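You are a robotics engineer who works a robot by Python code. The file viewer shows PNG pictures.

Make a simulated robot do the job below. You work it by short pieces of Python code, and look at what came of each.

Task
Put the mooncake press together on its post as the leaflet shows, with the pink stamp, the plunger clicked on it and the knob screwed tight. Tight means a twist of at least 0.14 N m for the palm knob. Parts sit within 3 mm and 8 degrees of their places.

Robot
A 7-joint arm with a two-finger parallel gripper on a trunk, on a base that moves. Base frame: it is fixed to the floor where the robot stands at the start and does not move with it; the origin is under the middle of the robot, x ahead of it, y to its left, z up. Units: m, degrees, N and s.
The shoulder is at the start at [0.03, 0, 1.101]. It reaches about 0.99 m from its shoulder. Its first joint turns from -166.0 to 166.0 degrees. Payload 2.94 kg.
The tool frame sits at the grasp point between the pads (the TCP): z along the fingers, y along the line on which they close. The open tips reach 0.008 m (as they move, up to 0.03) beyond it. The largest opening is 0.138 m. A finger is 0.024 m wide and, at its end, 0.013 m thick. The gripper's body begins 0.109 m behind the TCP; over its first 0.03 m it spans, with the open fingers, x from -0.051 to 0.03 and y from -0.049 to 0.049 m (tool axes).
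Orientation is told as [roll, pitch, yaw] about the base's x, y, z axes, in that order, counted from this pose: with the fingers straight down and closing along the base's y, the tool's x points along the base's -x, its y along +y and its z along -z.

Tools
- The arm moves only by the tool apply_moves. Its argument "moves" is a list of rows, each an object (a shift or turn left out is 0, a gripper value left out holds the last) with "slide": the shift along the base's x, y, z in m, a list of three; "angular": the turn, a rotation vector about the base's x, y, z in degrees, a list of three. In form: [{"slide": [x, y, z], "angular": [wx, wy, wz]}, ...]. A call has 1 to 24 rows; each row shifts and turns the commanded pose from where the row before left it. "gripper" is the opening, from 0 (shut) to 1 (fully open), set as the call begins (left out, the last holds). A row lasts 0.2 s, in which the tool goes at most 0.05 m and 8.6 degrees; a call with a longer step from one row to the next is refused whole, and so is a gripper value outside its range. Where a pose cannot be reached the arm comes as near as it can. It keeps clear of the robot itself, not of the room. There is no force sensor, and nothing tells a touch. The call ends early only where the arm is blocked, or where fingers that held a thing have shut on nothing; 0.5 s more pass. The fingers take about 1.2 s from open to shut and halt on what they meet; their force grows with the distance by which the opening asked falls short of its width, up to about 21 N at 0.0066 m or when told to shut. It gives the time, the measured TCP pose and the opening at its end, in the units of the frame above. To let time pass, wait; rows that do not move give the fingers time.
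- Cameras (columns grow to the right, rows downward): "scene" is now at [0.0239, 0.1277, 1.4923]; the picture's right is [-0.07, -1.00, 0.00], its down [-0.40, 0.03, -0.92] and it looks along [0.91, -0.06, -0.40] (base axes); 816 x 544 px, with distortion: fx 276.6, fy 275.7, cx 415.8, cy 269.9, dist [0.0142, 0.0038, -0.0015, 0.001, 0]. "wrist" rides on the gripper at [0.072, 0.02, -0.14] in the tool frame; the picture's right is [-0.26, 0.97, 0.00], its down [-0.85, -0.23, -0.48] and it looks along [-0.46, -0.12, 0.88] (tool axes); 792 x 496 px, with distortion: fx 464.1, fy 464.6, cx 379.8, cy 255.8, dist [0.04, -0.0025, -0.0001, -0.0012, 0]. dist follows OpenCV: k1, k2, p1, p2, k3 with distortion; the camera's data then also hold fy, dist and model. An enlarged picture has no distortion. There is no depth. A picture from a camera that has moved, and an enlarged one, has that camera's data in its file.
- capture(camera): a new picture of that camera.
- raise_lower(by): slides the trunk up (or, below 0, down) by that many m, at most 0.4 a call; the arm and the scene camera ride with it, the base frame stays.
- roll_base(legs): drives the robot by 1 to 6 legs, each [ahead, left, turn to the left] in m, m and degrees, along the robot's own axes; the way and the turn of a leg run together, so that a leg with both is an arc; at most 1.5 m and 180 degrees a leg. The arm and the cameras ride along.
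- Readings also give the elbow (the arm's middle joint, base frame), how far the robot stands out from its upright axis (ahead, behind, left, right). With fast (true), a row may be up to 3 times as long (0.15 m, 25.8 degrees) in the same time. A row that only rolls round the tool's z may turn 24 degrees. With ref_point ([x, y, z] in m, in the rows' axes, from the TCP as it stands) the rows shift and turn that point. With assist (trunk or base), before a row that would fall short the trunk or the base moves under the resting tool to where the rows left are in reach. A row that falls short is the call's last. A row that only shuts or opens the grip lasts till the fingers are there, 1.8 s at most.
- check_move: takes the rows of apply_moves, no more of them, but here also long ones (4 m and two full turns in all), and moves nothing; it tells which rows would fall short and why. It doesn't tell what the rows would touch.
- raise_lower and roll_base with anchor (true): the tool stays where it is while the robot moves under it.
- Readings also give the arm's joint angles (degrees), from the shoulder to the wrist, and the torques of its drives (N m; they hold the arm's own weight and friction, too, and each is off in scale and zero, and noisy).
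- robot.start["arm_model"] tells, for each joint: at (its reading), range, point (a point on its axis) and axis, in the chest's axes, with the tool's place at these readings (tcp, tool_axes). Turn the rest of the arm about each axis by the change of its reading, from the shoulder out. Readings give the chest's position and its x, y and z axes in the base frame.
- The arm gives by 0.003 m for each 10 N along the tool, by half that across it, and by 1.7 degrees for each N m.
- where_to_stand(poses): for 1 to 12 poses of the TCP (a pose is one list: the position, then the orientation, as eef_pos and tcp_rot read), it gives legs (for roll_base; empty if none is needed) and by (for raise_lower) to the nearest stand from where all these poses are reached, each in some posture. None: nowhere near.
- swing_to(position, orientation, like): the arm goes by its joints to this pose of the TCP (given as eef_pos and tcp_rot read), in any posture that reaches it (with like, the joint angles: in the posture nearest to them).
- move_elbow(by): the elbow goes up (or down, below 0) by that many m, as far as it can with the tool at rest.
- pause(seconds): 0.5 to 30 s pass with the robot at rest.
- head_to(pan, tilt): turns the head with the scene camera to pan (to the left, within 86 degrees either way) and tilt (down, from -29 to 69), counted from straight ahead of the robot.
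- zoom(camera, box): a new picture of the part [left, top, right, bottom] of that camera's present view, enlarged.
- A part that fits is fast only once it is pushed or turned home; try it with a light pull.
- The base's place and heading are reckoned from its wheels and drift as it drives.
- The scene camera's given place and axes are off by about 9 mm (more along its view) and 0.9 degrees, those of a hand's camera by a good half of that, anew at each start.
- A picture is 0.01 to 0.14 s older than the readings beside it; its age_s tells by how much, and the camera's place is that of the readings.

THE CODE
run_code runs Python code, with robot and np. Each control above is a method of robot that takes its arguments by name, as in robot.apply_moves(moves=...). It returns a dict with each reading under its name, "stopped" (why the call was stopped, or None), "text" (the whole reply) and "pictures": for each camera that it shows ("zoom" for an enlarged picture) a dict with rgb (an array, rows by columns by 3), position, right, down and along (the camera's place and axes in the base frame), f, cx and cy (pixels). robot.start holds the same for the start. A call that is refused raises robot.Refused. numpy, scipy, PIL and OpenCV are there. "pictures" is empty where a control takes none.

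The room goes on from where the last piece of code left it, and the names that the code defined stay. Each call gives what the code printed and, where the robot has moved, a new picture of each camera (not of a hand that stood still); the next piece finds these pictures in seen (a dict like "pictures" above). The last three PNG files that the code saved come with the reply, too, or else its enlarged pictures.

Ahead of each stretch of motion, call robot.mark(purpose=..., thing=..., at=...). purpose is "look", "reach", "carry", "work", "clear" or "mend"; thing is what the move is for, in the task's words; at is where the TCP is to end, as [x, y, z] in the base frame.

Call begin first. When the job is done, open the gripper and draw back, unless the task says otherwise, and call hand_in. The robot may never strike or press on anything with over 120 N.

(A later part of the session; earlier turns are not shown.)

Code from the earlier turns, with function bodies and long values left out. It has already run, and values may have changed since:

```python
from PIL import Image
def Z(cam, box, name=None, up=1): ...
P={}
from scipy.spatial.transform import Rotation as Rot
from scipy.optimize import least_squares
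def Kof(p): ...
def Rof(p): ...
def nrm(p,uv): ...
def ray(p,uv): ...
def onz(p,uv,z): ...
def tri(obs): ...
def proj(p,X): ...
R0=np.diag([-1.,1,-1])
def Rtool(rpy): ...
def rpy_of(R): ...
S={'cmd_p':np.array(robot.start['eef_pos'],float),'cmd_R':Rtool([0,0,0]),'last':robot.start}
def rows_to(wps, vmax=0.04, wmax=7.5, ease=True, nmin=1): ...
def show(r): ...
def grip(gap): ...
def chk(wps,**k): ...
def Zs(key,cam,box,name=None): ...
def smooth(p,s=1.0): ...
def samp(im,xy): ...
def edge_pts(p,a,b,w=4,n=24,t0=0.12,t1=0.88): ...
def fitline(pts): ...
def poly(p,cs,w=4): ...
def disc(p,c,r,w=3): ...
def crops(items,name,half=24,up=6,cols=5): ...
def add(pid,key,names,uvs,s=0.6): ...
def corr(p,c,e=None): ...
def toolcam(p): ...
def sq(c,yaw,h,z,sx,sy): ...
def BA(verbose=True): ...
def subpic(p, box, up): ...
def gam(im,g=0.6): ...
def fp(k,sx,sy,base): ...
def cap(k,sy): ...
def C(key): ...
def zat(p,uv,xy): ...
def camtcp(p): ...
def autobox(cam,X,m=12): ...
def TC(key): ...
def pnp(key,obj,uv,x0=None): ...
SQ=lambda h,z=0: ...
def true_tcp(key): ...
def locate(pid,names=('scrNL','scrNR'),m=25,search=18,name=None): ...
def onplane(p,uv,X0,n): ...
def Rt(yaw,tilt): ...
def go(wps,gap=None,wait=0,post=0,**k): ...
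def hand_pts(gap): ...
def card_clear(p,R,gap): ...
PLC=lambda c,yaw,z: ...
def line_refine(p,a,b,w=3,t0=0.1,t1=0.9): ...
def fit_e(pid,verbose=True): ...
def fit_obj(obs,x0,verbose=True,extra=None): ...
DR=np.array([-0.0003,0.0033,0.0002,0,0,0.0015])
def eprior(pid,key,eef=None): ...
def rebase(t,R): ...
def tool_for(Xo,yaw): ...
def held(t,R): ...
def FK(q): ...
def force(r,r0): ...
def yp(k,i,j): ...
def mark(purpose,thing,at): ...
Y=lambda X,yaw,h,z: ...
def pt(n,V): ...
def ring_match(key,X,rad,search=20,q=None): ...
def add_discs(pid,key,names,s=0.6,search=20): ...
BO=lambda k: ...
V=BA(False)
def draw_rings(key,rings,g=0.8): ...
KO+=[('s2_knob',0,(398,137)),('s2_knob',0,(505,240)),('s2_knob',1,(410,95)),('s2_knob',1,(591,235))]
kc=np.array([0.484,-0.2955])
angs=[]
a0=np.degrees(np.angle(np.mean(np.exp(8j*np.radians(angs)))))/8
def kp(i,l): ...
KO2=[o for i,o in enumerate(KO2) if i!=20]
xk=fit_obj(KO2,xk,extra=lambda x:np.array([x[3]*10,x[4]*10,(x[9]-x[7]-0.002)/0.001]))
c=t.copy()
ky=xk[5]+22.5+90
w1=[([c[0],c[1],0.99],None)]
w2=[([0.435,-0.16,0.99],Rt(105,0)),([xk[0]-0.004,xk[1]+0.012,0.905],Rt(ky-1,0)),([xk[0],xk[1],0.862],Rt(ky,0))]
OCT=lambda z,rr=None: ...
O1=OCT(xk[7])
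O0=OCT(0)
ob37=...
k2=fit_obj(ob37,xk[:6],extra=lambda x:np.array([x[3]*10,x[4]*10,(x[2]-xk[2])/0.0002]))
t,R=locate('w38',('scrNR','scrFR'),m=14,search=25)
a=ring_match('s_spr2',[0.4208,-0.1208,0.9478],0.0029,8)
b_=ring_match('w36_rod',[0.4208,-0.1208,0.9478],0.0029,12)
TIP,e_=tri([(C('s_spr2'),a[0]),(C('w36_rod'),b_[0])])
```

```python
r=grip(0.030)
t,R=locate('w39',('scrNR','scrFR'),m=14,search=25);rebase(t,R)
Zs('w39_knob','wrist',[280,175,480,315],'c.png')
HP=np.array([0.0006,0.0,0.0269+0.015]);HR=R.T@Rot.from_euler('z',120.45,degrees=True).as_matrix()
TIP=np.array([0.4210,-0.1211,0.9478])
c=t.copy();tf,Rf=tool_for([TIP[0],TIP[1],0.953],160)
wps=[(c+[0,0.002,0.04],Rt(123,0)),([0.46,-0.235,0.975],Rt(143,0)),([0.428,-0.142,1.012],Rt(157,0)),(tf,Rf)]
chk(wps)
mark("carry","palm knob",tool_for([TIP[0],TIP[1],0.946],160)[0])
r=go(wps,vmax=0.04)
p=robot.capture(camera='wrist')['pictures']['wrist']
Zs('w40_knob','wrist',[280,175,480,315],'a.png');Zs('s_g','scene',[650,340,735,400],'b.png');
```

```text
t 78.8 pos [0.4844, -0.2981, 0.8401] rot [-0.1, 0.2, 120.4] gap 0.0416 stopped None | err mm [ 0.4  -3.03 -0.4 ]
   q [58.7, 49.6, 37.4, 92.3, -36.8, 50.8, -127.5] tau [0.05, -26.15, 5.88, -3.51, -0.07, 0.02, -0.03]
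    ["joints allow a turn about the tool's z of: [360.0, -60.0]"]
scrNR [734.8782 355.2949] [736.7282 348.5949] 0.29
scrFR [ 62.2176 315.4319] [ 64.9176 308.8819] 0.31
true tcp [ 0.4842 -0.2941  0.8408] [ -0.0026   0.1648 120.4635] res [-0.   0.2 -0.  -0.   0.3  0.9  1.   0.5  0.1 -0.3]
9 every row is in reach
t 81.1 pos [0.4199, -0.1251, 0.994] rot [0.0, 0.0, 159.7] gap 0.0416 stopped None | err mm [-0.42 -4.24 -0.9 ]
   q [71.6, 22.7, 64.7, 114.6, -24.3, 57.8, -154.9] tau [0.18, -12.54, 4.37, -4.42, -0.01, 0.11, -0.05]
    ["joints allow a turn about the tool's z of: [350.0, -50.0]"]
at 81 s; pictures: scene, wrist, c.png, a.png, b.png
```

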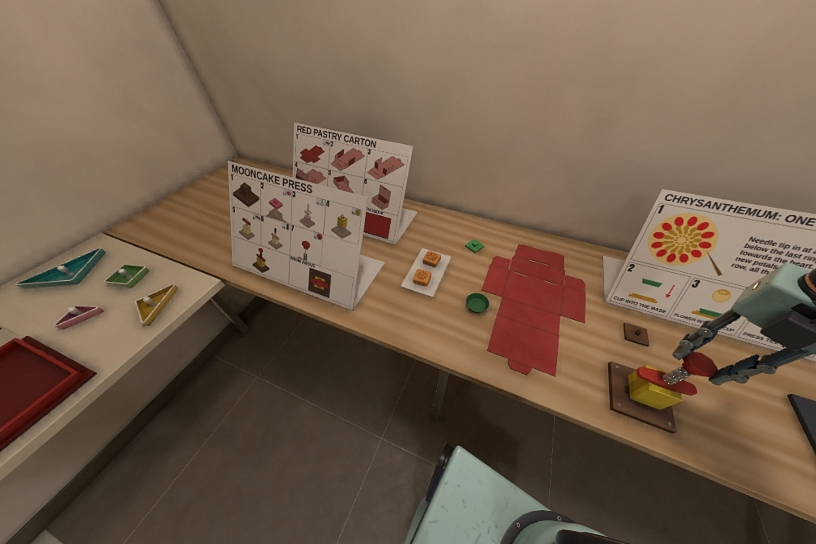

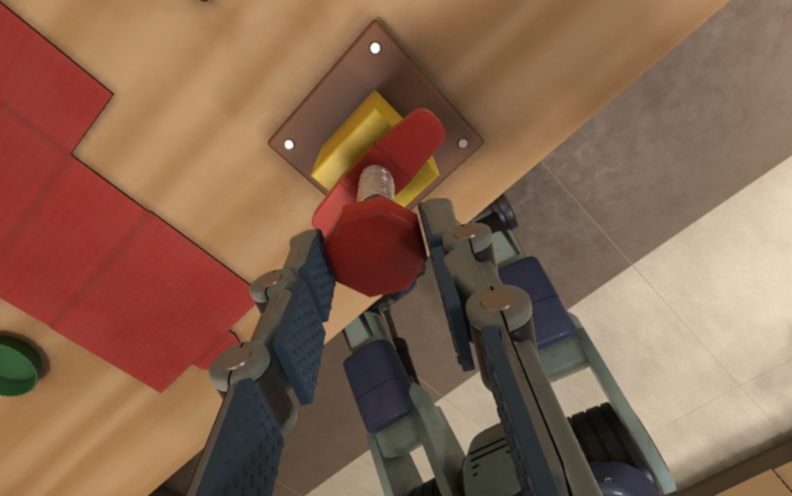

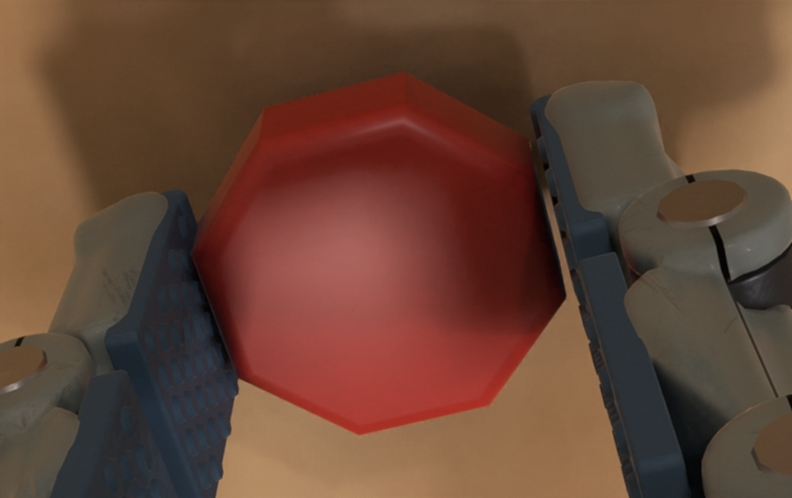

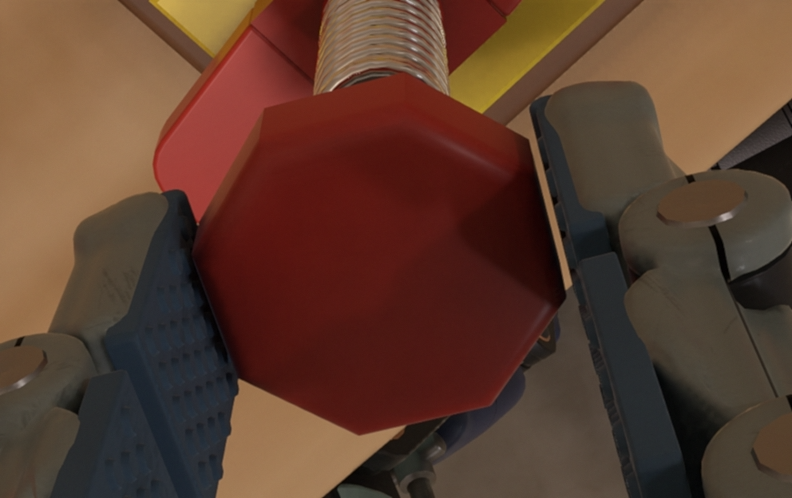

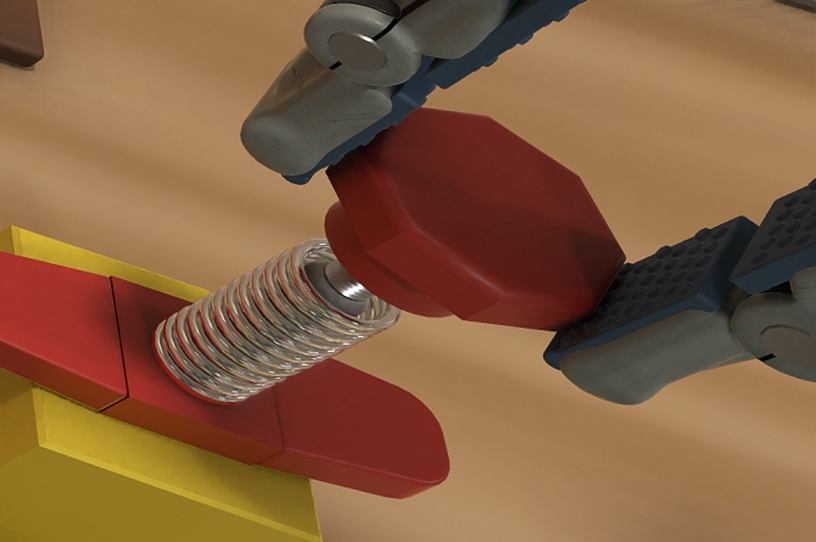

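```python
t,R=locate('w40',('scrNR','scrFR','scrFL'),m=14,search=25);X,e=held(t,R);print('cmd-true',(S['cmd_p']-t)*1000)
# knob frame: origin at the bottom centre, x along the tool's heading
def KV(i,z,rr=0.0211): a=np.radians(-112.5+45*i);return [rr*np.cos(a),rr*np.sin(a),z]
Z0,Z1=0.015,0.0238
print(proj(C('s_g'),X+Rot.from_euler('xyz',e,degrees=True).apply([KV(i,Z0) for i in range(8)]+[KV(i,Z1) for i in range(8)])))
WK=lambda k:[(k,KV(0,Z1),(192,255)),(k,KV(1,Z1),(236,376)),(k,KV(2,Z1),(359,435)),(k,KV(3,Z1),(492,405)),(k,KV(4,Z1),(566,298)),(k,KV(5,Z0),(529,138)),(k,KV(6,Z0),(406,72)),(k,KV(7,Z0),(264,107))]
kw=fit_obj(WK('w40_knob'),[*X,*e],extra=lambda x:np.array([(x[3]-e[0])*10,(x[4]-e[1])*10,(x[2]-X[2])/0.0002]));print(R.T@(kw[:3]-t)*1000)
Image.fromarray(draw_rings('s_g',[(X,0.0125),(TIP,0.003),([TIP[0],TIP[1],0.938],0.004)],0.6)).save('a.png')
```

```text
scrNR [748.2872 416.0552] [752.4372 408.9052] 0.53
scrFR [403.9616  47.9842] [407.6616  38.8342] 0.7
scrFL [ 67.4348 421.0503] [ 69.4348 413.2003] 0.66
true tcp [ 0.4195 -0.1206  0.9941] [ -0.0099  -0.0452 159.7557] res [-0.4 -0.3 -0.3  0.   0.6  0.6 -1.3  2.1 -0.5  1.   0.5  0.5]
held at [ 0.42   -0.1208  0.9522] [ -0.0073  -0.21   159.7422]
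cmd-true [ 0.8197 -0.2831  0.7692]
[[359.3844 123.1961]
 [324.974  170.8722]
 [365.9793 251.9711]
 [462.055  319.9324]
 [555.8232 331.8808]
 [588.5576 279.9312]
 [542.3896 197.648 ]
 [447.9866 133.9588]
 [392.2446 103.4303]
 [357.8029 151.4977]
 [400.1271 233.305 ]
 [498.2124 301.9001]
 [593.4441 313.9654]
 [626.1207 261.5262]
 [578.4768 178.5074]
 [482.1531 114.2826]]
obj [  0.4199  -0.1208   0.9521  -0.0048  -0.2127 159.7169] res [-0.8  0.4 -0.4  0.3 -0.8 -0.   0.2 -0.7  1.5  0.1  0.5  0.8 -0.9 -0.7  0.7  0.1  0.  -0.  -0.6]
[ 0.4895  0.043  42.0106]
at 81 s; pictures: a.png
```

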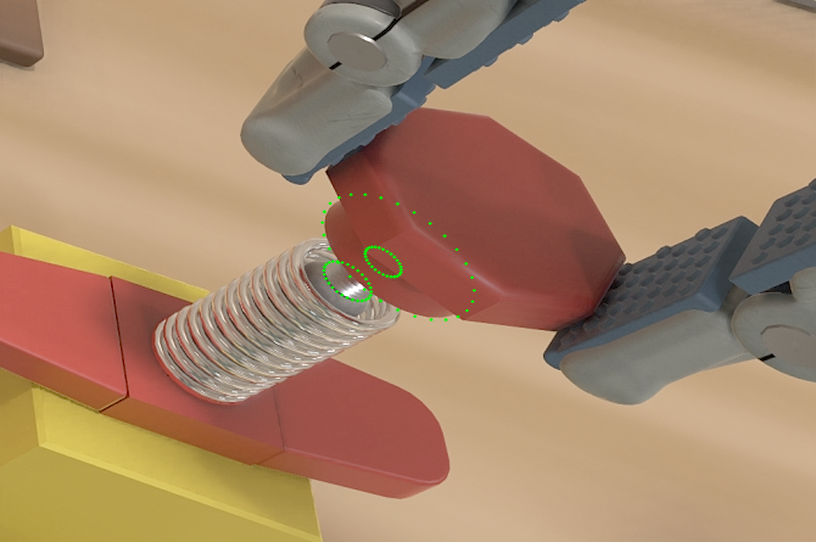

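```python
HP=np.array([0.0006,0.0,0.0419]);rebase(t+[0.0001,0,0],R);r_free=S['last']
def visible_screws():
    p=robot.capture(camera='wrist')['pictures']['wrist'];q=corr(p,V['cw'],DR);out=[]
    for n in ('scrNL','scrNR','scrFR','scrFL'):
        uv=proj(q,pt(n,V))[0]
        if uv[1]+0.26*(uv[0]-380)<180 and uv[1]>8: out.append(n)
    return out
NP=[40]
def loc():
    NP[0]+=1;t,R=locate('w%d'%NP[0],visible_screws(),m=14,search=20);X,e=held(t,R);print('cmd-true',(S['cmd_p']-t)*1000);return t,R,X,e
r=go([tool_for([TIP[0],TIP[1],0.950],160),tool_for([TIP[0],TIP[1],0.945],160)],vmax=0.0025,ease=False);F=force(r,r_free)
t,R,X,e=loc()
Zs('wk','wrist',[280,175,480,315],'a.png');Zs('s_g','scene',[650,340,735,400],'b.png');
```

```text
t 81.9 pos [0.4208, -0.1261, 0.987] rot [-0.1, -0.1, 160.0] gap 0.0416 stopped None | err mm [ 0.48 -5.24  0.1 ]
   q [71.0, 23.6, 64.0, 114.8, -25.2, 57.1, -154.8] tau [0.14, -14.21, 4.13, -4.13, -0.15, 0.03, 0.0]
    ["joints allow a turn about the tool's z of: [350.0, -50.0]"]
force by the hand [ 0.2129 -0.5052  0.1513]
scrNR [756.5459 418.7922] [764.2459 410.3422] 0.54
scrFR [412.3734  45.7221] [420.3734  36.4221] 0.7
scrFL [ 69.9054 417.6506] [ 77.3554 409.3506] 0.67
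true tcp [ 0.4206 -0.1218  0.9874] [ -0.0715  -0.1025 160.2359] res [-0.1  0.3  0.1  0.  -0.4  0.1 -0.6  3.   0.9  1.4  0.3 -0.4]
held at [ 0.4211 -0.1219  0.9455] [ -0.0688  -0.2673 160.2227]
cmd-true [-0.261   0.93   -0.5485]
at 82 s; pictures: scene, wrist, a.png, b.png
```

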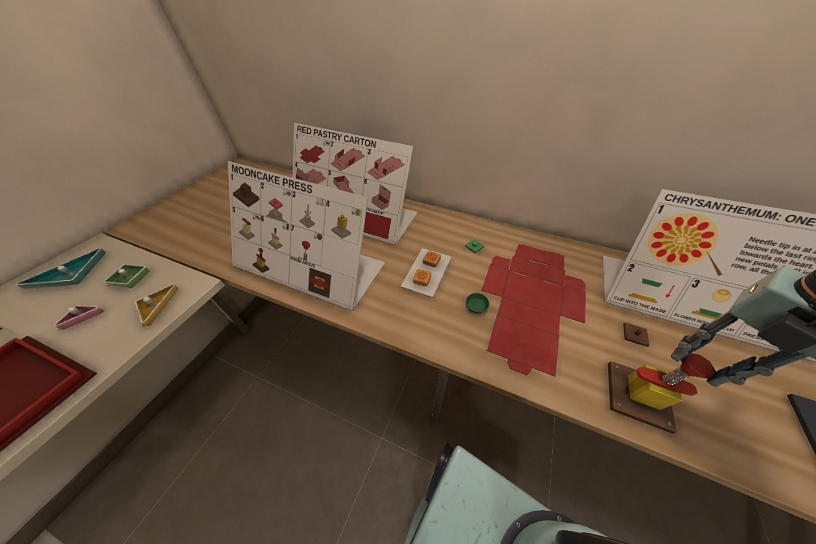

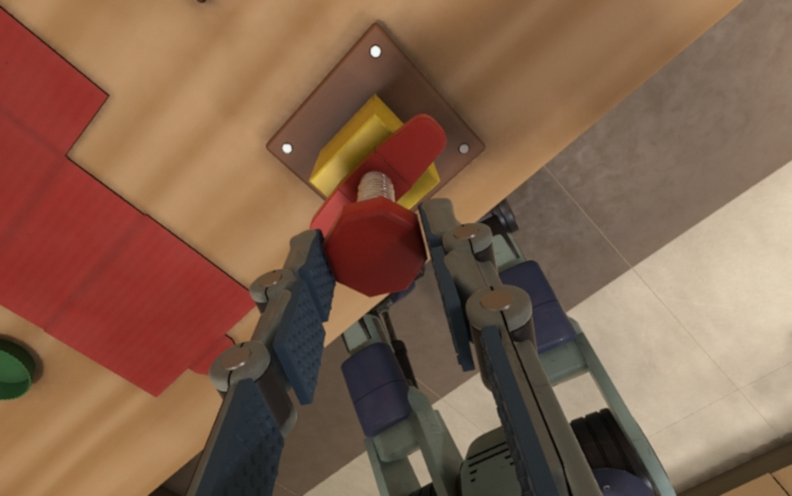

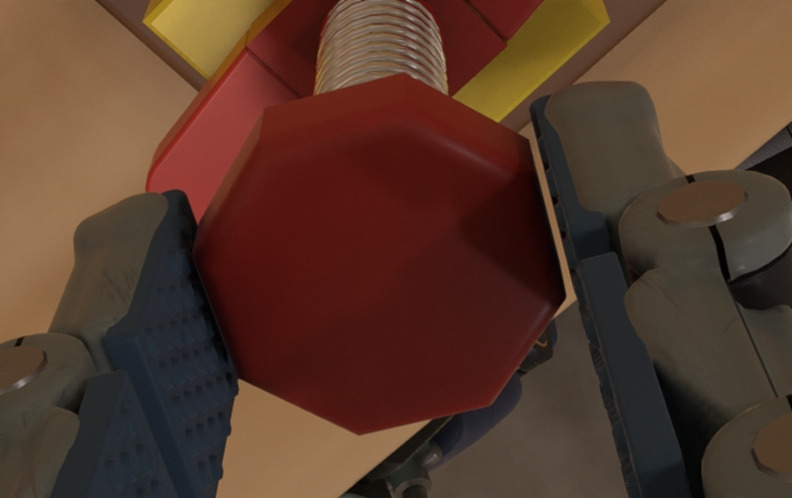

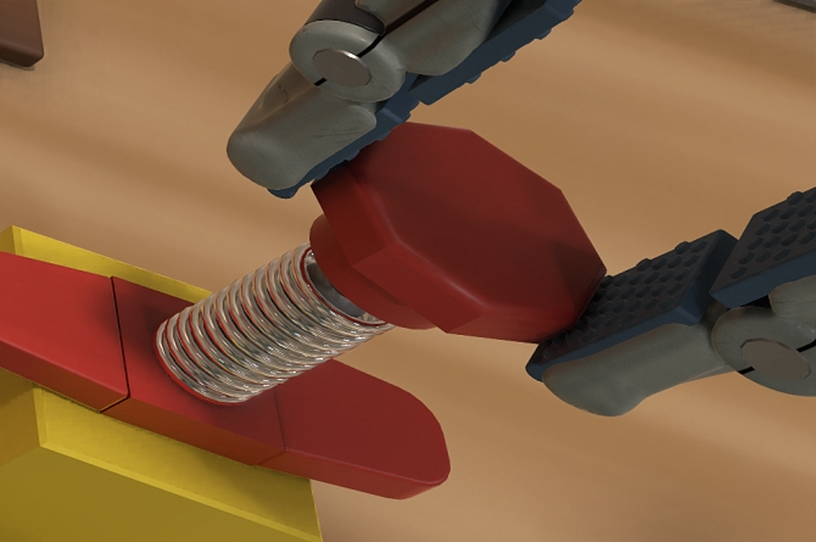

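```python
r_free=S['last'];rebase(t,R)
r=go([tool_for([TIP[0],TIP[1]-0.0001,0.9425],160)],vmax=0.0015,ease=False);F=force(r,r_free)
t,R,X,e=loc()
Zs('wk','wrist',[280,175,480,315],'a.png');Zs('s_g','scene',[650,340,735,400],'b.png');
```

```text
t 83.0 pos [0.4205, -0.1242, 0.9847] rot [-0.1, 0.4, 159.8] gap 0.0416 stopped None | err mm [ 0.18 -3.24  0.3 ]
   q [71.0, 23.3, 63.9, 115.6, -25.4, 56.0, -154.2] tau [-0.33, -13.04, 3.73, -4.34, -0.15, 0.06, -0.04]
    ["joints allow a turn about the tool's z of: [350.0, -50.0]"]
force by the hand [ 0.024   0.0362 -0.6734]
scrNR [753.0444 415.4429] [751.3444 411.7429] 0.53
scrFR [407.1366  45.3222] [405.8366  41.3222] 0.7
scrFL [ 67.7525 419.3525] [ 66.4525 415.0525] 0.66
true tcp [ 0.4199 -0.1211  0.9846] [ -0.106    0.3827 159.7902] res [ 0.3 -0.1 -0.2 -0.2  0.   0.6 -1.   0.2  0.8  0.2  0.5  0.5]
held at [ 0.4208 -0.1214  0.9427] [ -0.1035   0.2178 159.7771]
cmd-true [ 0.3756  0.192  -0.2082]
at 83 s; pictures: scene, wrist, a.png, b.png
```

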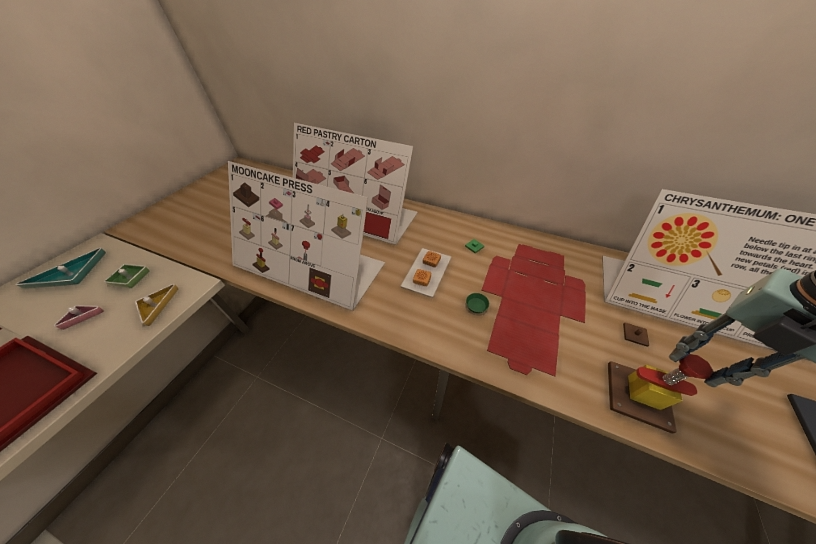

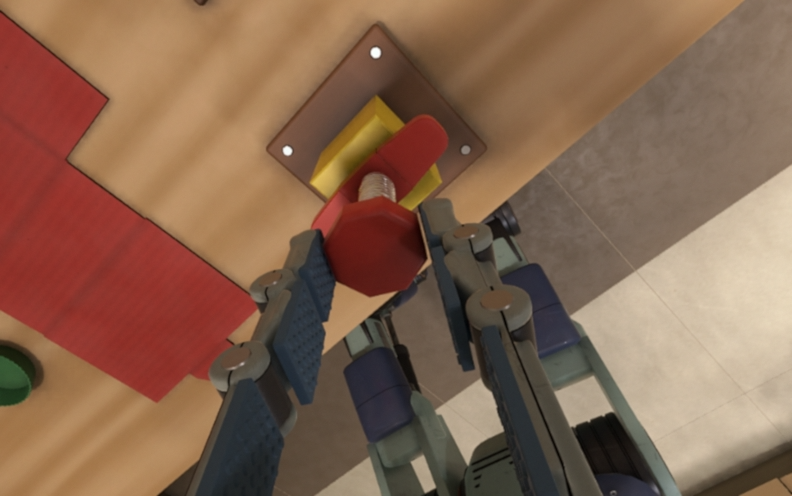

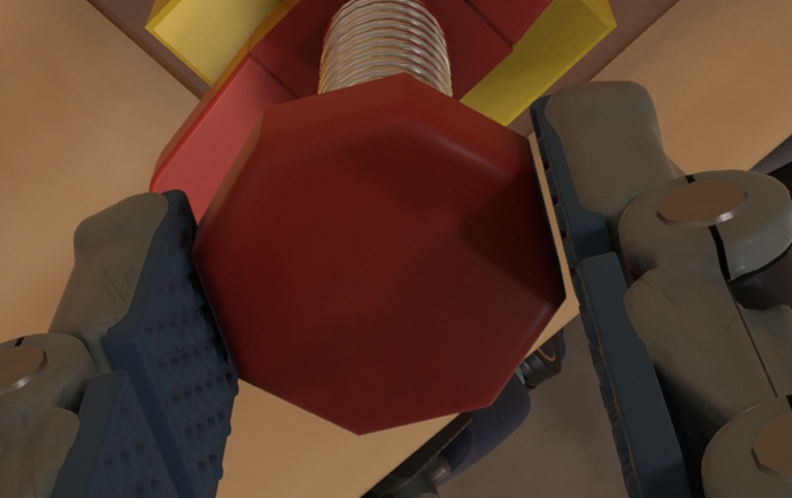

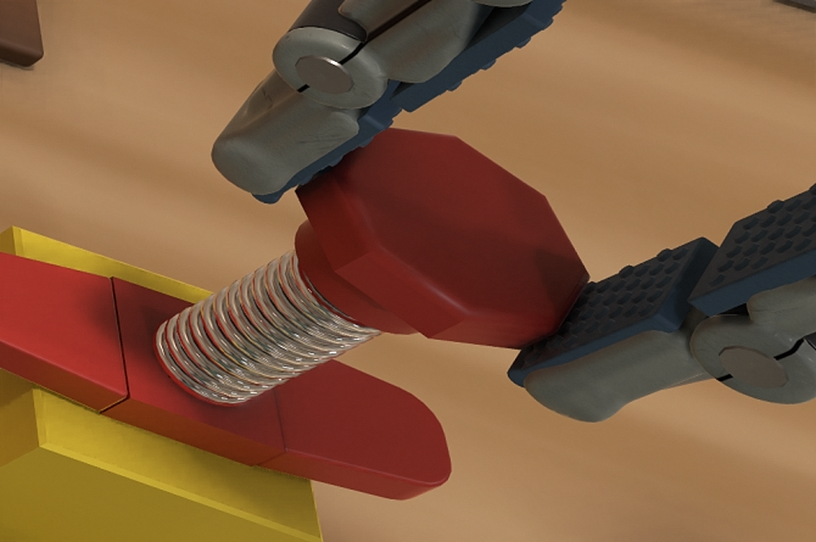

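```python
mark("work","palm knob",tool_for([TIP[0],TIP[1],0.938],160)[0])
r=go([tool_for([TIP[0],TIP[1]-0.0001,0.9405],160)],vmax=0.001,ease=False);F=force(r,r_free)
t,R,X,e=loc()
Zs('wk','wrist',[280,175,480,315],'a.png');Zs('s_g','scene',[650,340,735,400],'b.png');
```

```text
t 83.4 pos [0.4205, -0.1242, 0.9847] rot [-0.2, 0.4, 159.8] gap 0.0416 stopped None | err mm [ 0.18 -3.24  2.3 ]
   q [70.9, 23.4, 63.9, 115.6, -25.4, 56.0, -154.1] tau [-0.6, -11.07, 2.75, -3.39, -0.17, -0.1, 0.06]
    ["joints allow a turn about the tool's z of: [350.0, -50.0]"]
force by the hand [ 0.734  -0.0171 -6.1249]
scrNR [753.1628 415.9747] [751.1628 411.9747] 0.53
scrFR [407.2109  45.883 ] [405.9109  41.333 ] 0.7
scrFL [ 67.8427 419.886 ] [ 66.1427 415.036 ] 0.66
true tcp [ 0.4199 -0.1212  0.9845] [ -0.115    0.3955 159.7991] res [ 0.5 -0.3 -0.6 -0.2  0.2  0.7 -1.1  0.3  0.8  0.2  0.5  0.8]
held at [ 0.4208 -0.1214  0.9426] [ -0.1125   0.2307 159.7859]
cmd-true [ 0.4338  0.224  -2.1423]
at 83 s; pictures: scene, wrist, a.png, b.png
```

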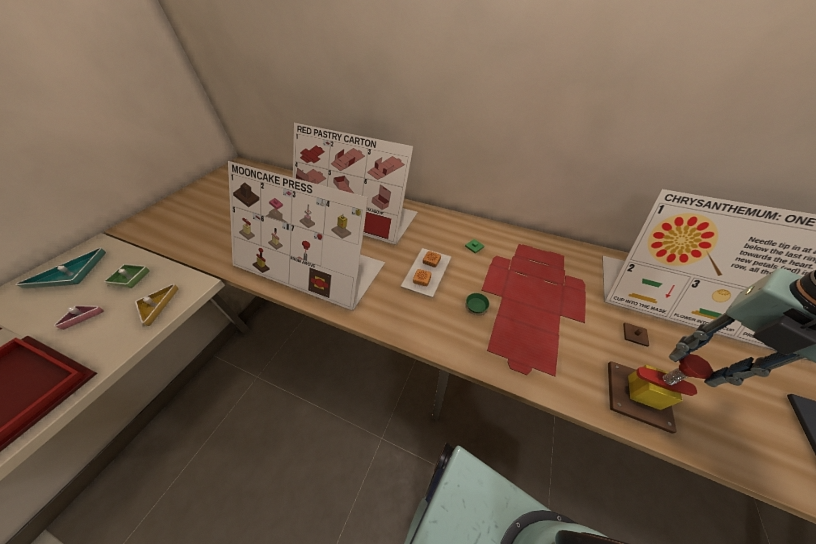

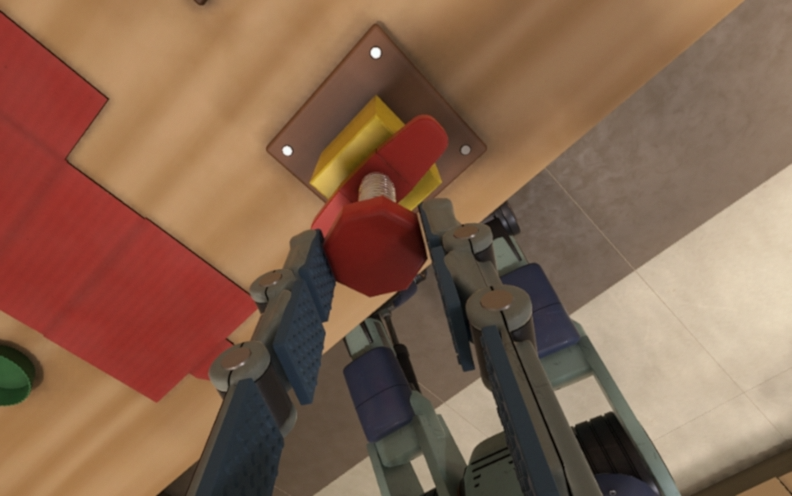

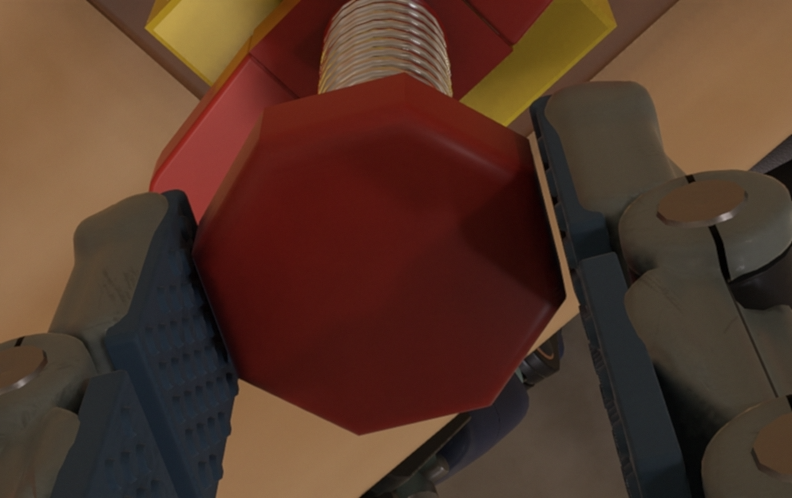

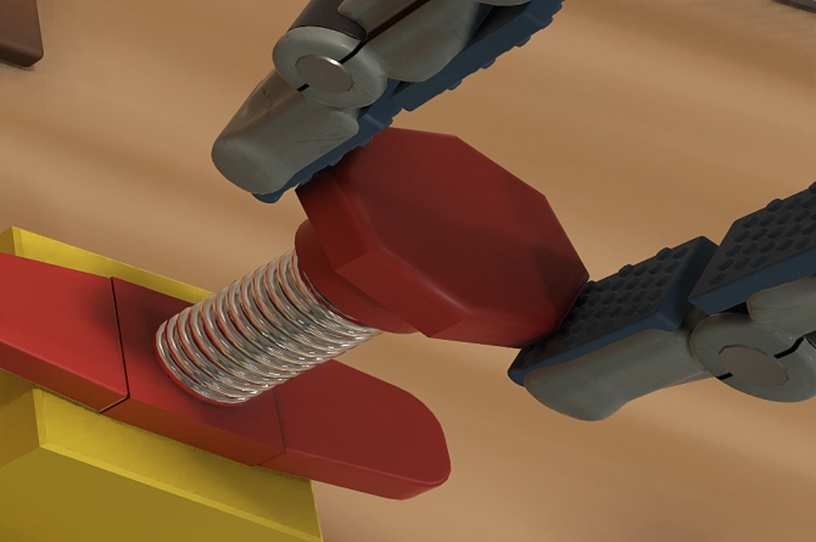

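```python
KY=[160.0];KZ=[0.9405];KA=np.array([0.4209,-0.1211]);LOG=[(160.0,X[2],S['last']['joint torques'][6])]
def screw(deg,dz,wmax=8.4,gap=None,ease=True):
    n=max(1,int(np.ceil(abs(deg)/30)))
    wps=[tool_for([KA[0],KA[1],KZ[0]+dz*(i+1)/n],KY[0]-deg*(i+1)/n) for i in range(n)]
    r=go(wps,wmax=wmax,gap=gap,ease=ease);KY[0]-=deg;KZ[0]+=dz;force(r,r_free);return r
r=screw(120,-0.0004)
t,R,X,e=loc();LOG.append((KY[0],X[2],r['joint torques'][6]));print(LOG)
Zs('wk','wrist',[280,175,480,315],'a.png');Zs('s_g','scene',[615,340,735,420],'b.png');
```

```text
t 86.9 pos [0.4208, -0.1238, 0.9844] rot [-0.2, 0.5, 40.1] gap 0.0416 stopped None | err mm [-0.65 -3.16  2.4 ]
   q [48.6, 15.4, 36.1, 115.0, -11.9, 53.2, -46.3] tau [-0.65, -13.85, 0.72, -3.71, 0.0, 0.01, 0.03]
    ["joints allow a turn about the tool's z of: [230.0, -170.0]"]
force by the hand [ 0.0716  0.214  -1.8531]
scrNL [630.3561 160.7891] [630.5061 159.2391] 0.62
scrNR [209.5973  41.5692] [210.0473  37.1192] 0.47
scrFR [127.0567 448.5988] [124.9067 444.2988] 0.5
true tcp [ 0.4214 -0.1203  0.9841] [-0.1823  0.53   40.191 ] res [-0.5 -2.5 -1.4  1.   2.2  1.8  0.9  0.5  0.  -0.1 -0.6  2.9]
held at [ 0.4208 -0.1211  0.9422] [-0.1798  0.3652 40.178 ]
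cmd-true [ 0.0049 -0.3129 -2.0909]
[(160.0, np.float64(0.9426456082312877), 0.06), (40.0, np.float64(0.9421965659755103), 0.03)]
at 87 s; pictures: scene, wrist, a.png, b.png
```

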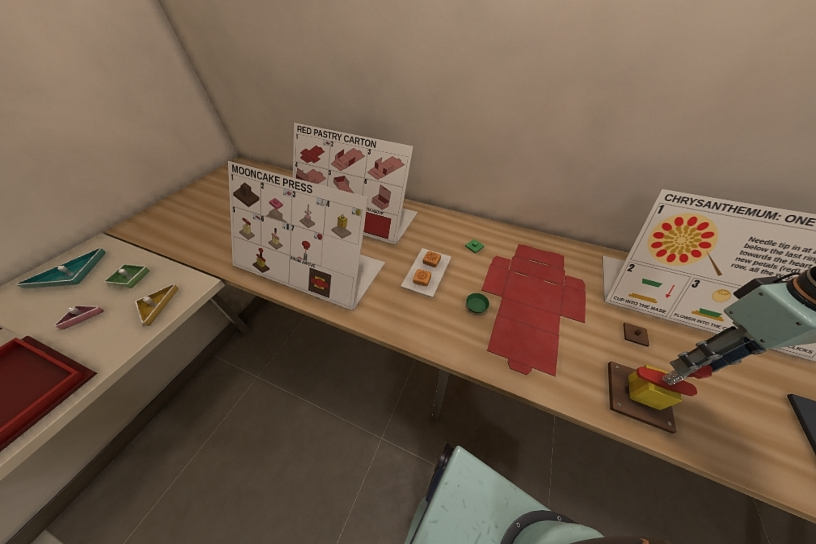

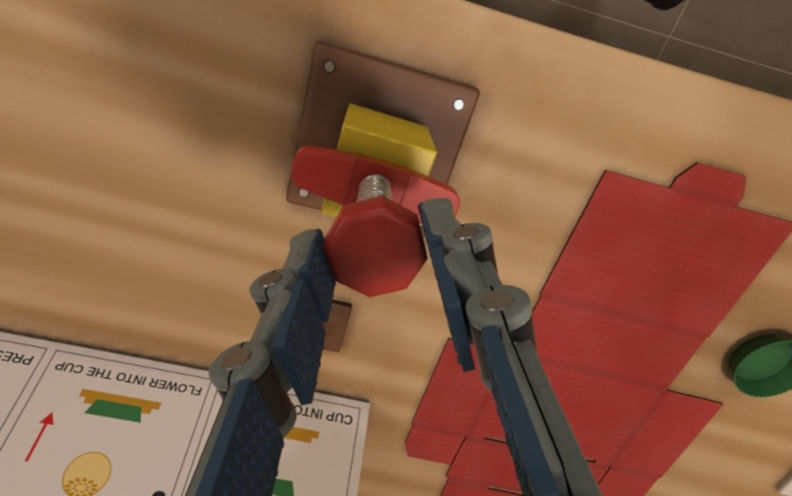

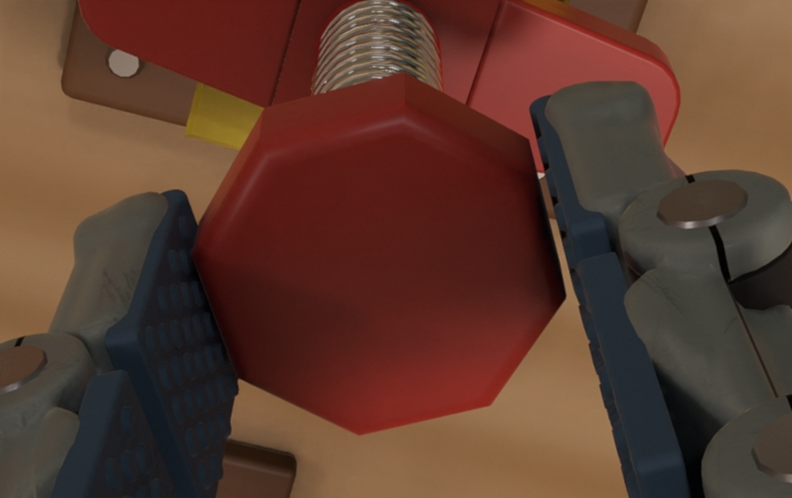

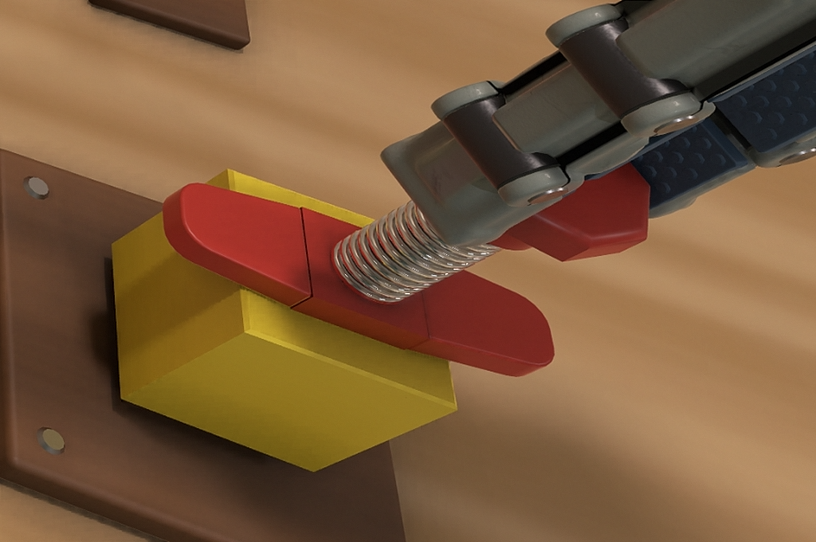

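```python
r=screw(190,-0.0008)
t,R,X,e=loc();LOG.append((KY[0],X[2],r['joint torques'][6]));print(LOG)
Zs('wk','wrist',[280,175,480,315],'a.png');Zs('s_g','scene',[615,340,735,420],'b.png');
```

```text
t 92.1 pos [0.4201, -0.1251, 0.9833] rot [0.0, 0.5, -150.4] gap 0.0416 stopped None | err mm [-0.18 -3.64  2.1 ]
   q [25.5, 12.6, 8.7, 115.6, -1.9, 51.7, 134.6] tau [-0.51, -16.15, -0.65, -3.8, -0.02, -0.1, 0.07]
    ["joints allow a turn about the tool's z of: [40.0, -360.0]"]
force by the hand [ 0.1966 -0.1956  0.9955]
scrFR [746.1671 281.5513] [748.4671 280.4013] 0.56
scrFL [ 94.6777 228.0031] [ 97.3777 223.7031] 0.71
true tcp [ 0.4196 -0.1215  0.9832] [  -0.0551    0.5096 -150.3734] res [ 0.3 -2.1 -0.3  2.1 -0.7  0.4  0.3  0.4  0.4  2. ]
held at [ 0.4205 -0.121   0.9413] [  -0.0526    0.3448 -150.3867]
cmd-true [ 0.6502  0.0372 -1.9599]
[(160.0, np.float64(0.9426456082312877), 0.06), (40.0, np.float64(0.9421965659755103), 0.03), (-150.0, np.float64(0.9412650403998336), 0.07)]
at 92 s; pictures: scene, wrist, a.png, b.png
```

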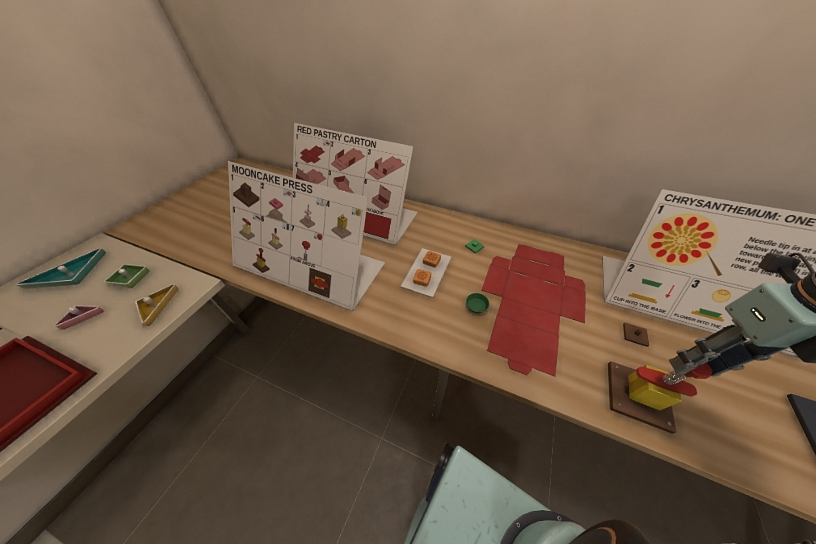

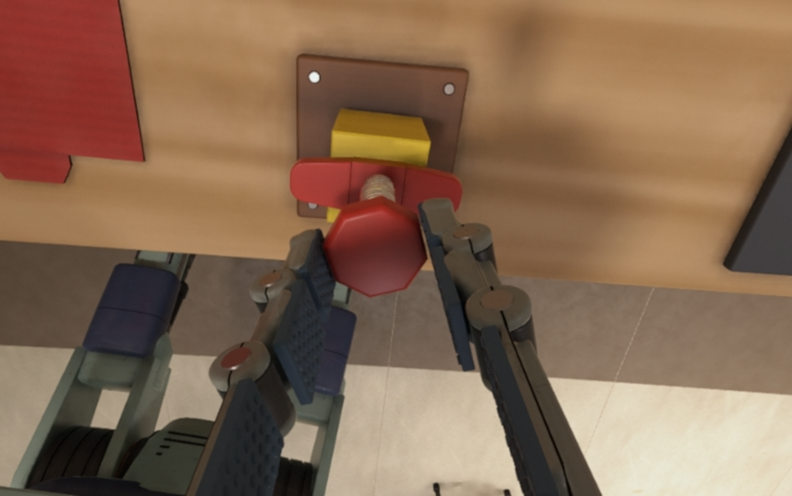

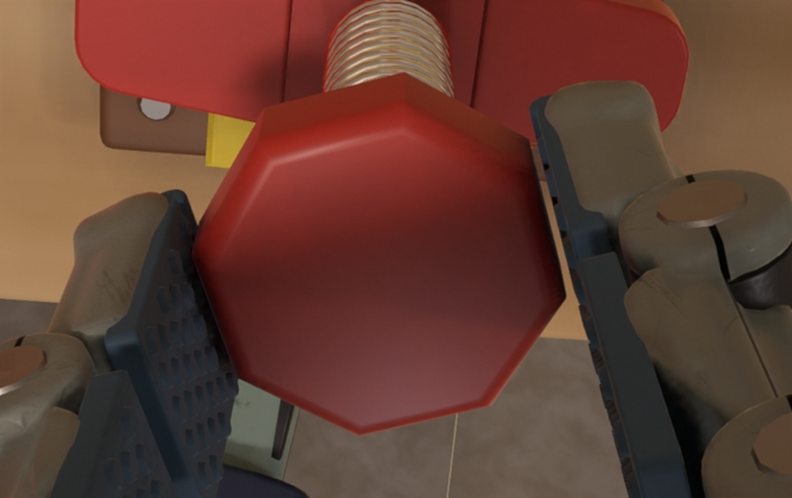

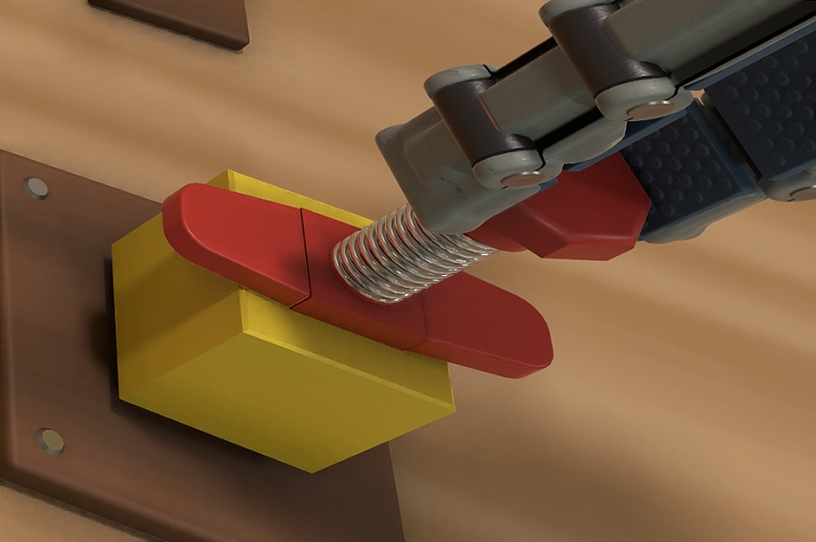

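```python
def roll_rows(deg):
    n=int(np.ceil(abs(deg)/23.5+1));w=np.ones(n);w[0]=w[-1]=0.5;w=w/w.sum()*deg;ax=-S['cmd_R'][:,2]
    return [{'slide':[0,0,0],'angular':[float(v) for v in ax*a]} for a in w],Rot.from_rotvec(ax*np.radians(deg)).as_matrix()@S['cmd_R']
def rewind(deg,zk):
    global HP,HR
    HP=np.array([0,0,0.0415]);HR=R0.copy()
    rows,p,R=rows_to([tool_for([KA[0],KA[1],zk],KY[0])],ease=False);S['cmd_p'],S['cmd_R']=p,R
    rr,R2=roll_rows(deg)
    r=robot.apply_moves(moves=rows+[{'slide':[0,0,0]}]+rr,gripper=0.054/0.138)
    S['cmd_R']=R2;S['last']=r;KY[0]+=deg;KZ[0]=zk;show(r);return r
r=rewind(315,0.9413)
t,R,X,e=loc()
Zs('wk','wrist',[280,175,480,315],'a.png');Zs('s_g','scene',[650,340,735,400],'b.png');
```

```text
t 95.9 pos [0.4204, -0.1248, 0.9835] rot [0.1, 0.4, 164.9] gap 0.0539 stopped None | err mm [-0.5 -3.7  0.7]
   q [70.1, 23.0, 62.9, 115.6, -25.0, 55.8, -159.5] tau [-0.46, -13.36, 3.77, -4.1, -0.1, -0.04, 0.04]
    ["joints allow a turn about the tool's z of: [350.0, -50.0]"]
scrFR [622.315   44.7978] [621.615   39.2478] 0.7
scrFL [202.6212 426.8083] [202.6212 421.5083] 0.67
true tcp [ 0.4199 -0.1212  0.9842] [  0.1881   0.3703 165.0218] res [ 0.5  0.  -0.5  0.2 -1.1  0.5  0.9  0.3  0.5 -0.1]
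held at [ 0.4201 -0.1214  0.9427] [  0.1881   0.3703 165.0218]
cmd-true [ 0.9816  0.123  -1.3623]
at 96 s; pictures: scene, wrist, a.png, b.png
```

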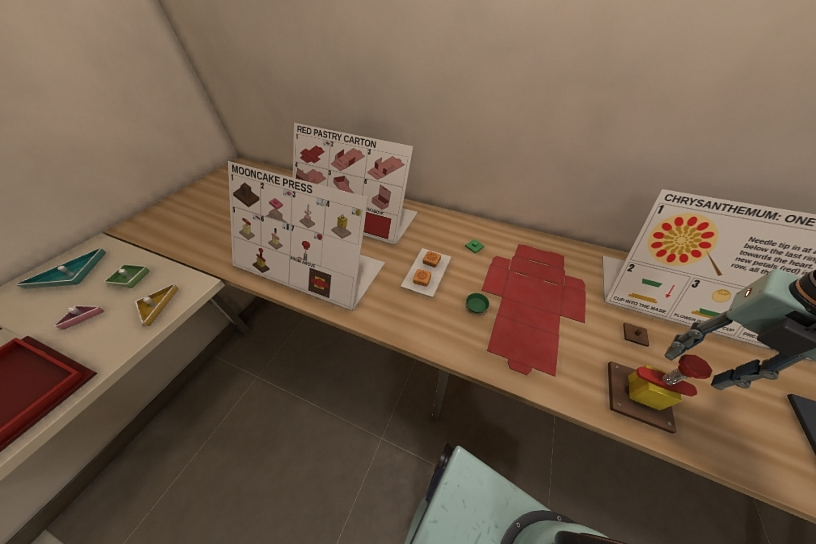

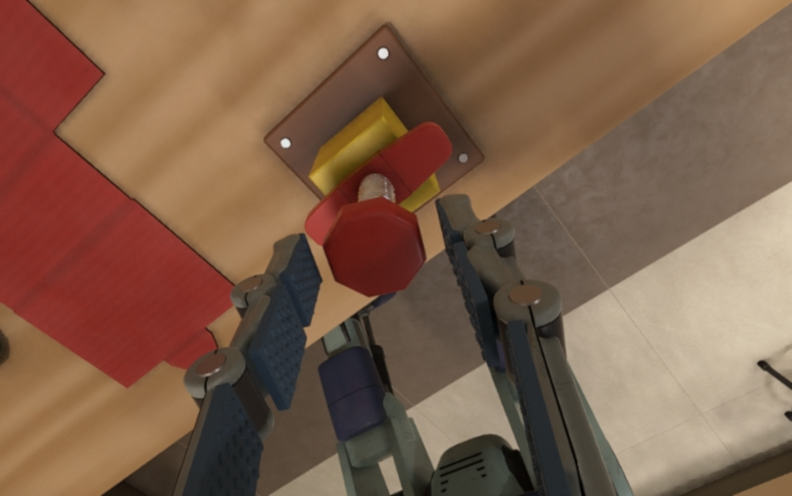

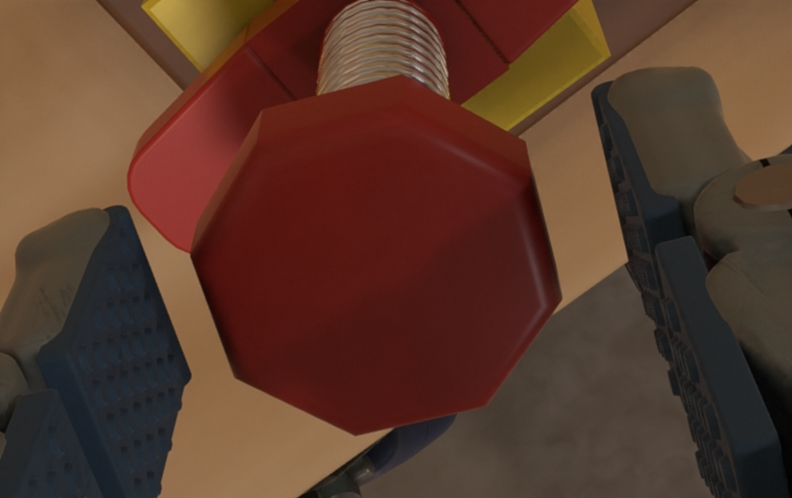

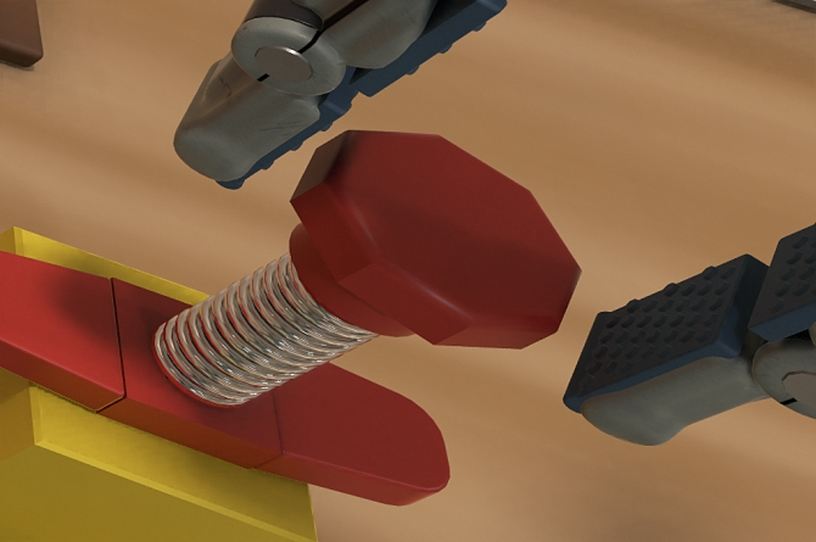

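```python
kf=fit_obj([('wk2' if 0 else 'w%d_k'%NP[0],Xv,uv) for Xv,uv in []]+[],[0]*6,verbose=False) if 0 else None
key='w%d_k'%NP[0];P[key]=P['wk']
obs=[(key,KV(0,Z1),(190,256)),(key,KV(1,Z1),(233,377)),(key,KV(2,Z1),(355,436)),(key,KV(3,Z1),(487,406)),(key,KV(4,Z1),(562,300)),(key,KV(5,Z0),(526,141)),(key,KV(6,Z0),(402,74)),(key,KV(7,Z0),(260,109)),
('s_g',KV(1,Z0),(289,201)),('s_g',KV(2,Z0),(337,281)),('s_g',KV(3,Z0),(434,345)),('s_g',KV(4,Z0),(521,349)),('s_g',KV(5,Z1),(582,271))]
kf=fit_obj(obs,[0.4209,-0.121,0.941,0,0,165],extra=lambda x:np.array([x[3]*3,x[4]*3]));print('in tool',R.T@(kf[:3]-t)*1000)
r=grip(0.0388)
def slip():
    p=Zs('wk','wrist',[280,175,480,315]);q=TC('wk');out=[]
    # direction of the knob's far, unshaded edges in the tool frame
    im=p['rgb'].astype(float);m=((im[...,0]>1.9*im[...,1])&(im[...,0]>35)).astype(np.uint8);m[:330]=0;m[:,:225]=0;m[:,540:]=0
    cols=[(x,np.nonzero(m[:,x])[0].max()) for x in range(240,520,2) if m[:,x].any()]
    Q=np.array([onplane(q,uv,[0,0,0.019],np.array([0,0,1.]))[:2] for uv in cols])
    def f(x):
        d=Q-x[:2];a=(np.arctan2(d[:,1],d[:,0])-x[2]+np.pi/8)%(np.pi/4)-np.pi/8;return np.r_[(np.linalg.norm(d,axis=1)*np.cos(a)-0.0195)*1e4,x[:2]*1e3]
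    s=min([least_squares(f,[0,0,a],loss='soft_l1') for a in np.radians([-15,0,15])],key=lambda s:s.cost);a=(np.degrees(s.x[2])+22.5)%45-22.5;print('knob in hand deg',round(a,1),s.x[:2]*1000,round(s.cost,1));return a
a0=slip()
r=screw(165,-0.0012);a=slip()
t,R,X,e=loc();LOG.append((KY[0],X[2],r['joint torques'][6]))
if abs(a-a0)<1.5 and r['joint torques'][6]<0.15:
    r=screw(165,-0.0007);a=slip()
    t,R,X,e=loc();LOG.append((KY[0],X[2],r['joint torques'][6]))
print(LOG)
Zs('wk','wrist',[280,175,480,315],'a.png');Zs('s_g','scene',[615,340,735,420],'b.png');
```

```text
obj [  0.4205  -0.1211   0.942    0.2735   0.0263 164.9442] res [-2.1  0.6 -0.7  0.5 -0.3  0.4  1.5 -0.1  1.6 -0.1 -0.2 -0.2 -0.4 -0.8  1.6 -0.2 -0.4 -0.5 -0.7  0.7 -0.5 -0.9  0.7 -1.1 -0.4  1.7  0.8  0.1]
in tool [ 0.244  -0.3959 42.2083]
t 96.6 pos [0.4205, -0.1247, 0.9834] rot [0.0, 0.3, 165.0] gap 0.0415 stopped None | err mm [-0.4 -3.6  0.6]
   q [70.1, 23.0, 62.8, 115.6, -25.0, 55.8, -159.5] tau [-0.21, -13.6, 4.03, -4.24, -0.1, 0.02, -0.02]
    ["joints allow a turn about the tool's z of: [350.0, -50.0]"]
knob in hand deg 0.3 [-0.2898 -0.1304] 32.8
t 101.2 pos [0.4198, -0.1243, 0.9837] rot [-0.1, 0.3, -0.3] gap 0.0415 stopped None | err mm [-1.1 -3.2  2.1]
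   q [42.3, 14.4, 28.4, 115.0, -8.8, 52.8, -9.0] tau [0.3, -15.35, 0.42, -3.36, 0.05, 0.16, 0.08]
    ["joints allow a turn about the tool's z of: [190.0, -210.0]"]
force by the hand [-0.6416  0.2289 -0.1697]
knob in hand deg 0.4 [-0.3391 -0.098 ] 50.5
scrNL [694.5898 106.7464] [697.4398 104.8964] 0.72
scrNR [ 54.2225 428.0419] [ 55.5225 425.7419] 0.48
true tcp [ 0.4204 -0.121   0.983 ] [-0.0562  0.3788 -0.1295] res [-0.6 -0.5  0.5  0.6  0.3 -0.6 -0.5 -0.3 -0.1  0.8]
held at [ 0.4202 -0.1211  0.9415] [-0.0562  0.3788 -0.1295]
cmd-true [ 0.4607 -0.072  -1.3838]
t 105.8 pos [0.4212, -0.1253, 0.9826] rot [0.0, 0.5, -165.0] gap 0.0415 stopped None | err mm [ 0.3 -4.2  1.7]
   q [21.0, 12.6, 3.8, 115.8, -0.7, 51.3, 148.3] tau [-0.6, -17.78, -0.56, -4.24, -0.03, 0.05, 0.07]
    ["joints allow a turn about the tool's z of: [20.0, -360.0]"]
force by the hand [-0.4172 -0.0282  4.2847]
knob in hand deg 0.1 [-0.4065 -0.1599] 27.8
scrFR [747.4789 181.6781] [753.1789 174.1281] 0.61
scrFL [ 90.592  306.0449] [ 94.042  296.7449] 0.7
true tcp [ 0.4203 -0.121   0.9823] [  -0.0319    0.4531 -165.0043] res [-0.7 -1.3  0.5  1.6 -1.7  1.  -0.4  0.6  0.8  1.5]
held at [ 0.4207 -0.1209  0.9408] [  -0.0319    0.4531 -165.0043]
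cmd-true [ 0.5534 -0.0807 -1.386 ]
[(160.0, np.float64(0.9426456082312877), 0.06), (40.0, np.float64(0.9421965659755103), 0.03), (-150.0, np.float64(0.9412650403998336), 0.07), (0.0, np.float64(0.941484774817497), 0.08), (-165.0, np.float64(0.9407873078159441), 0.07)]
at 106 s; pictures: scene, wrist, a.png, b.png
```

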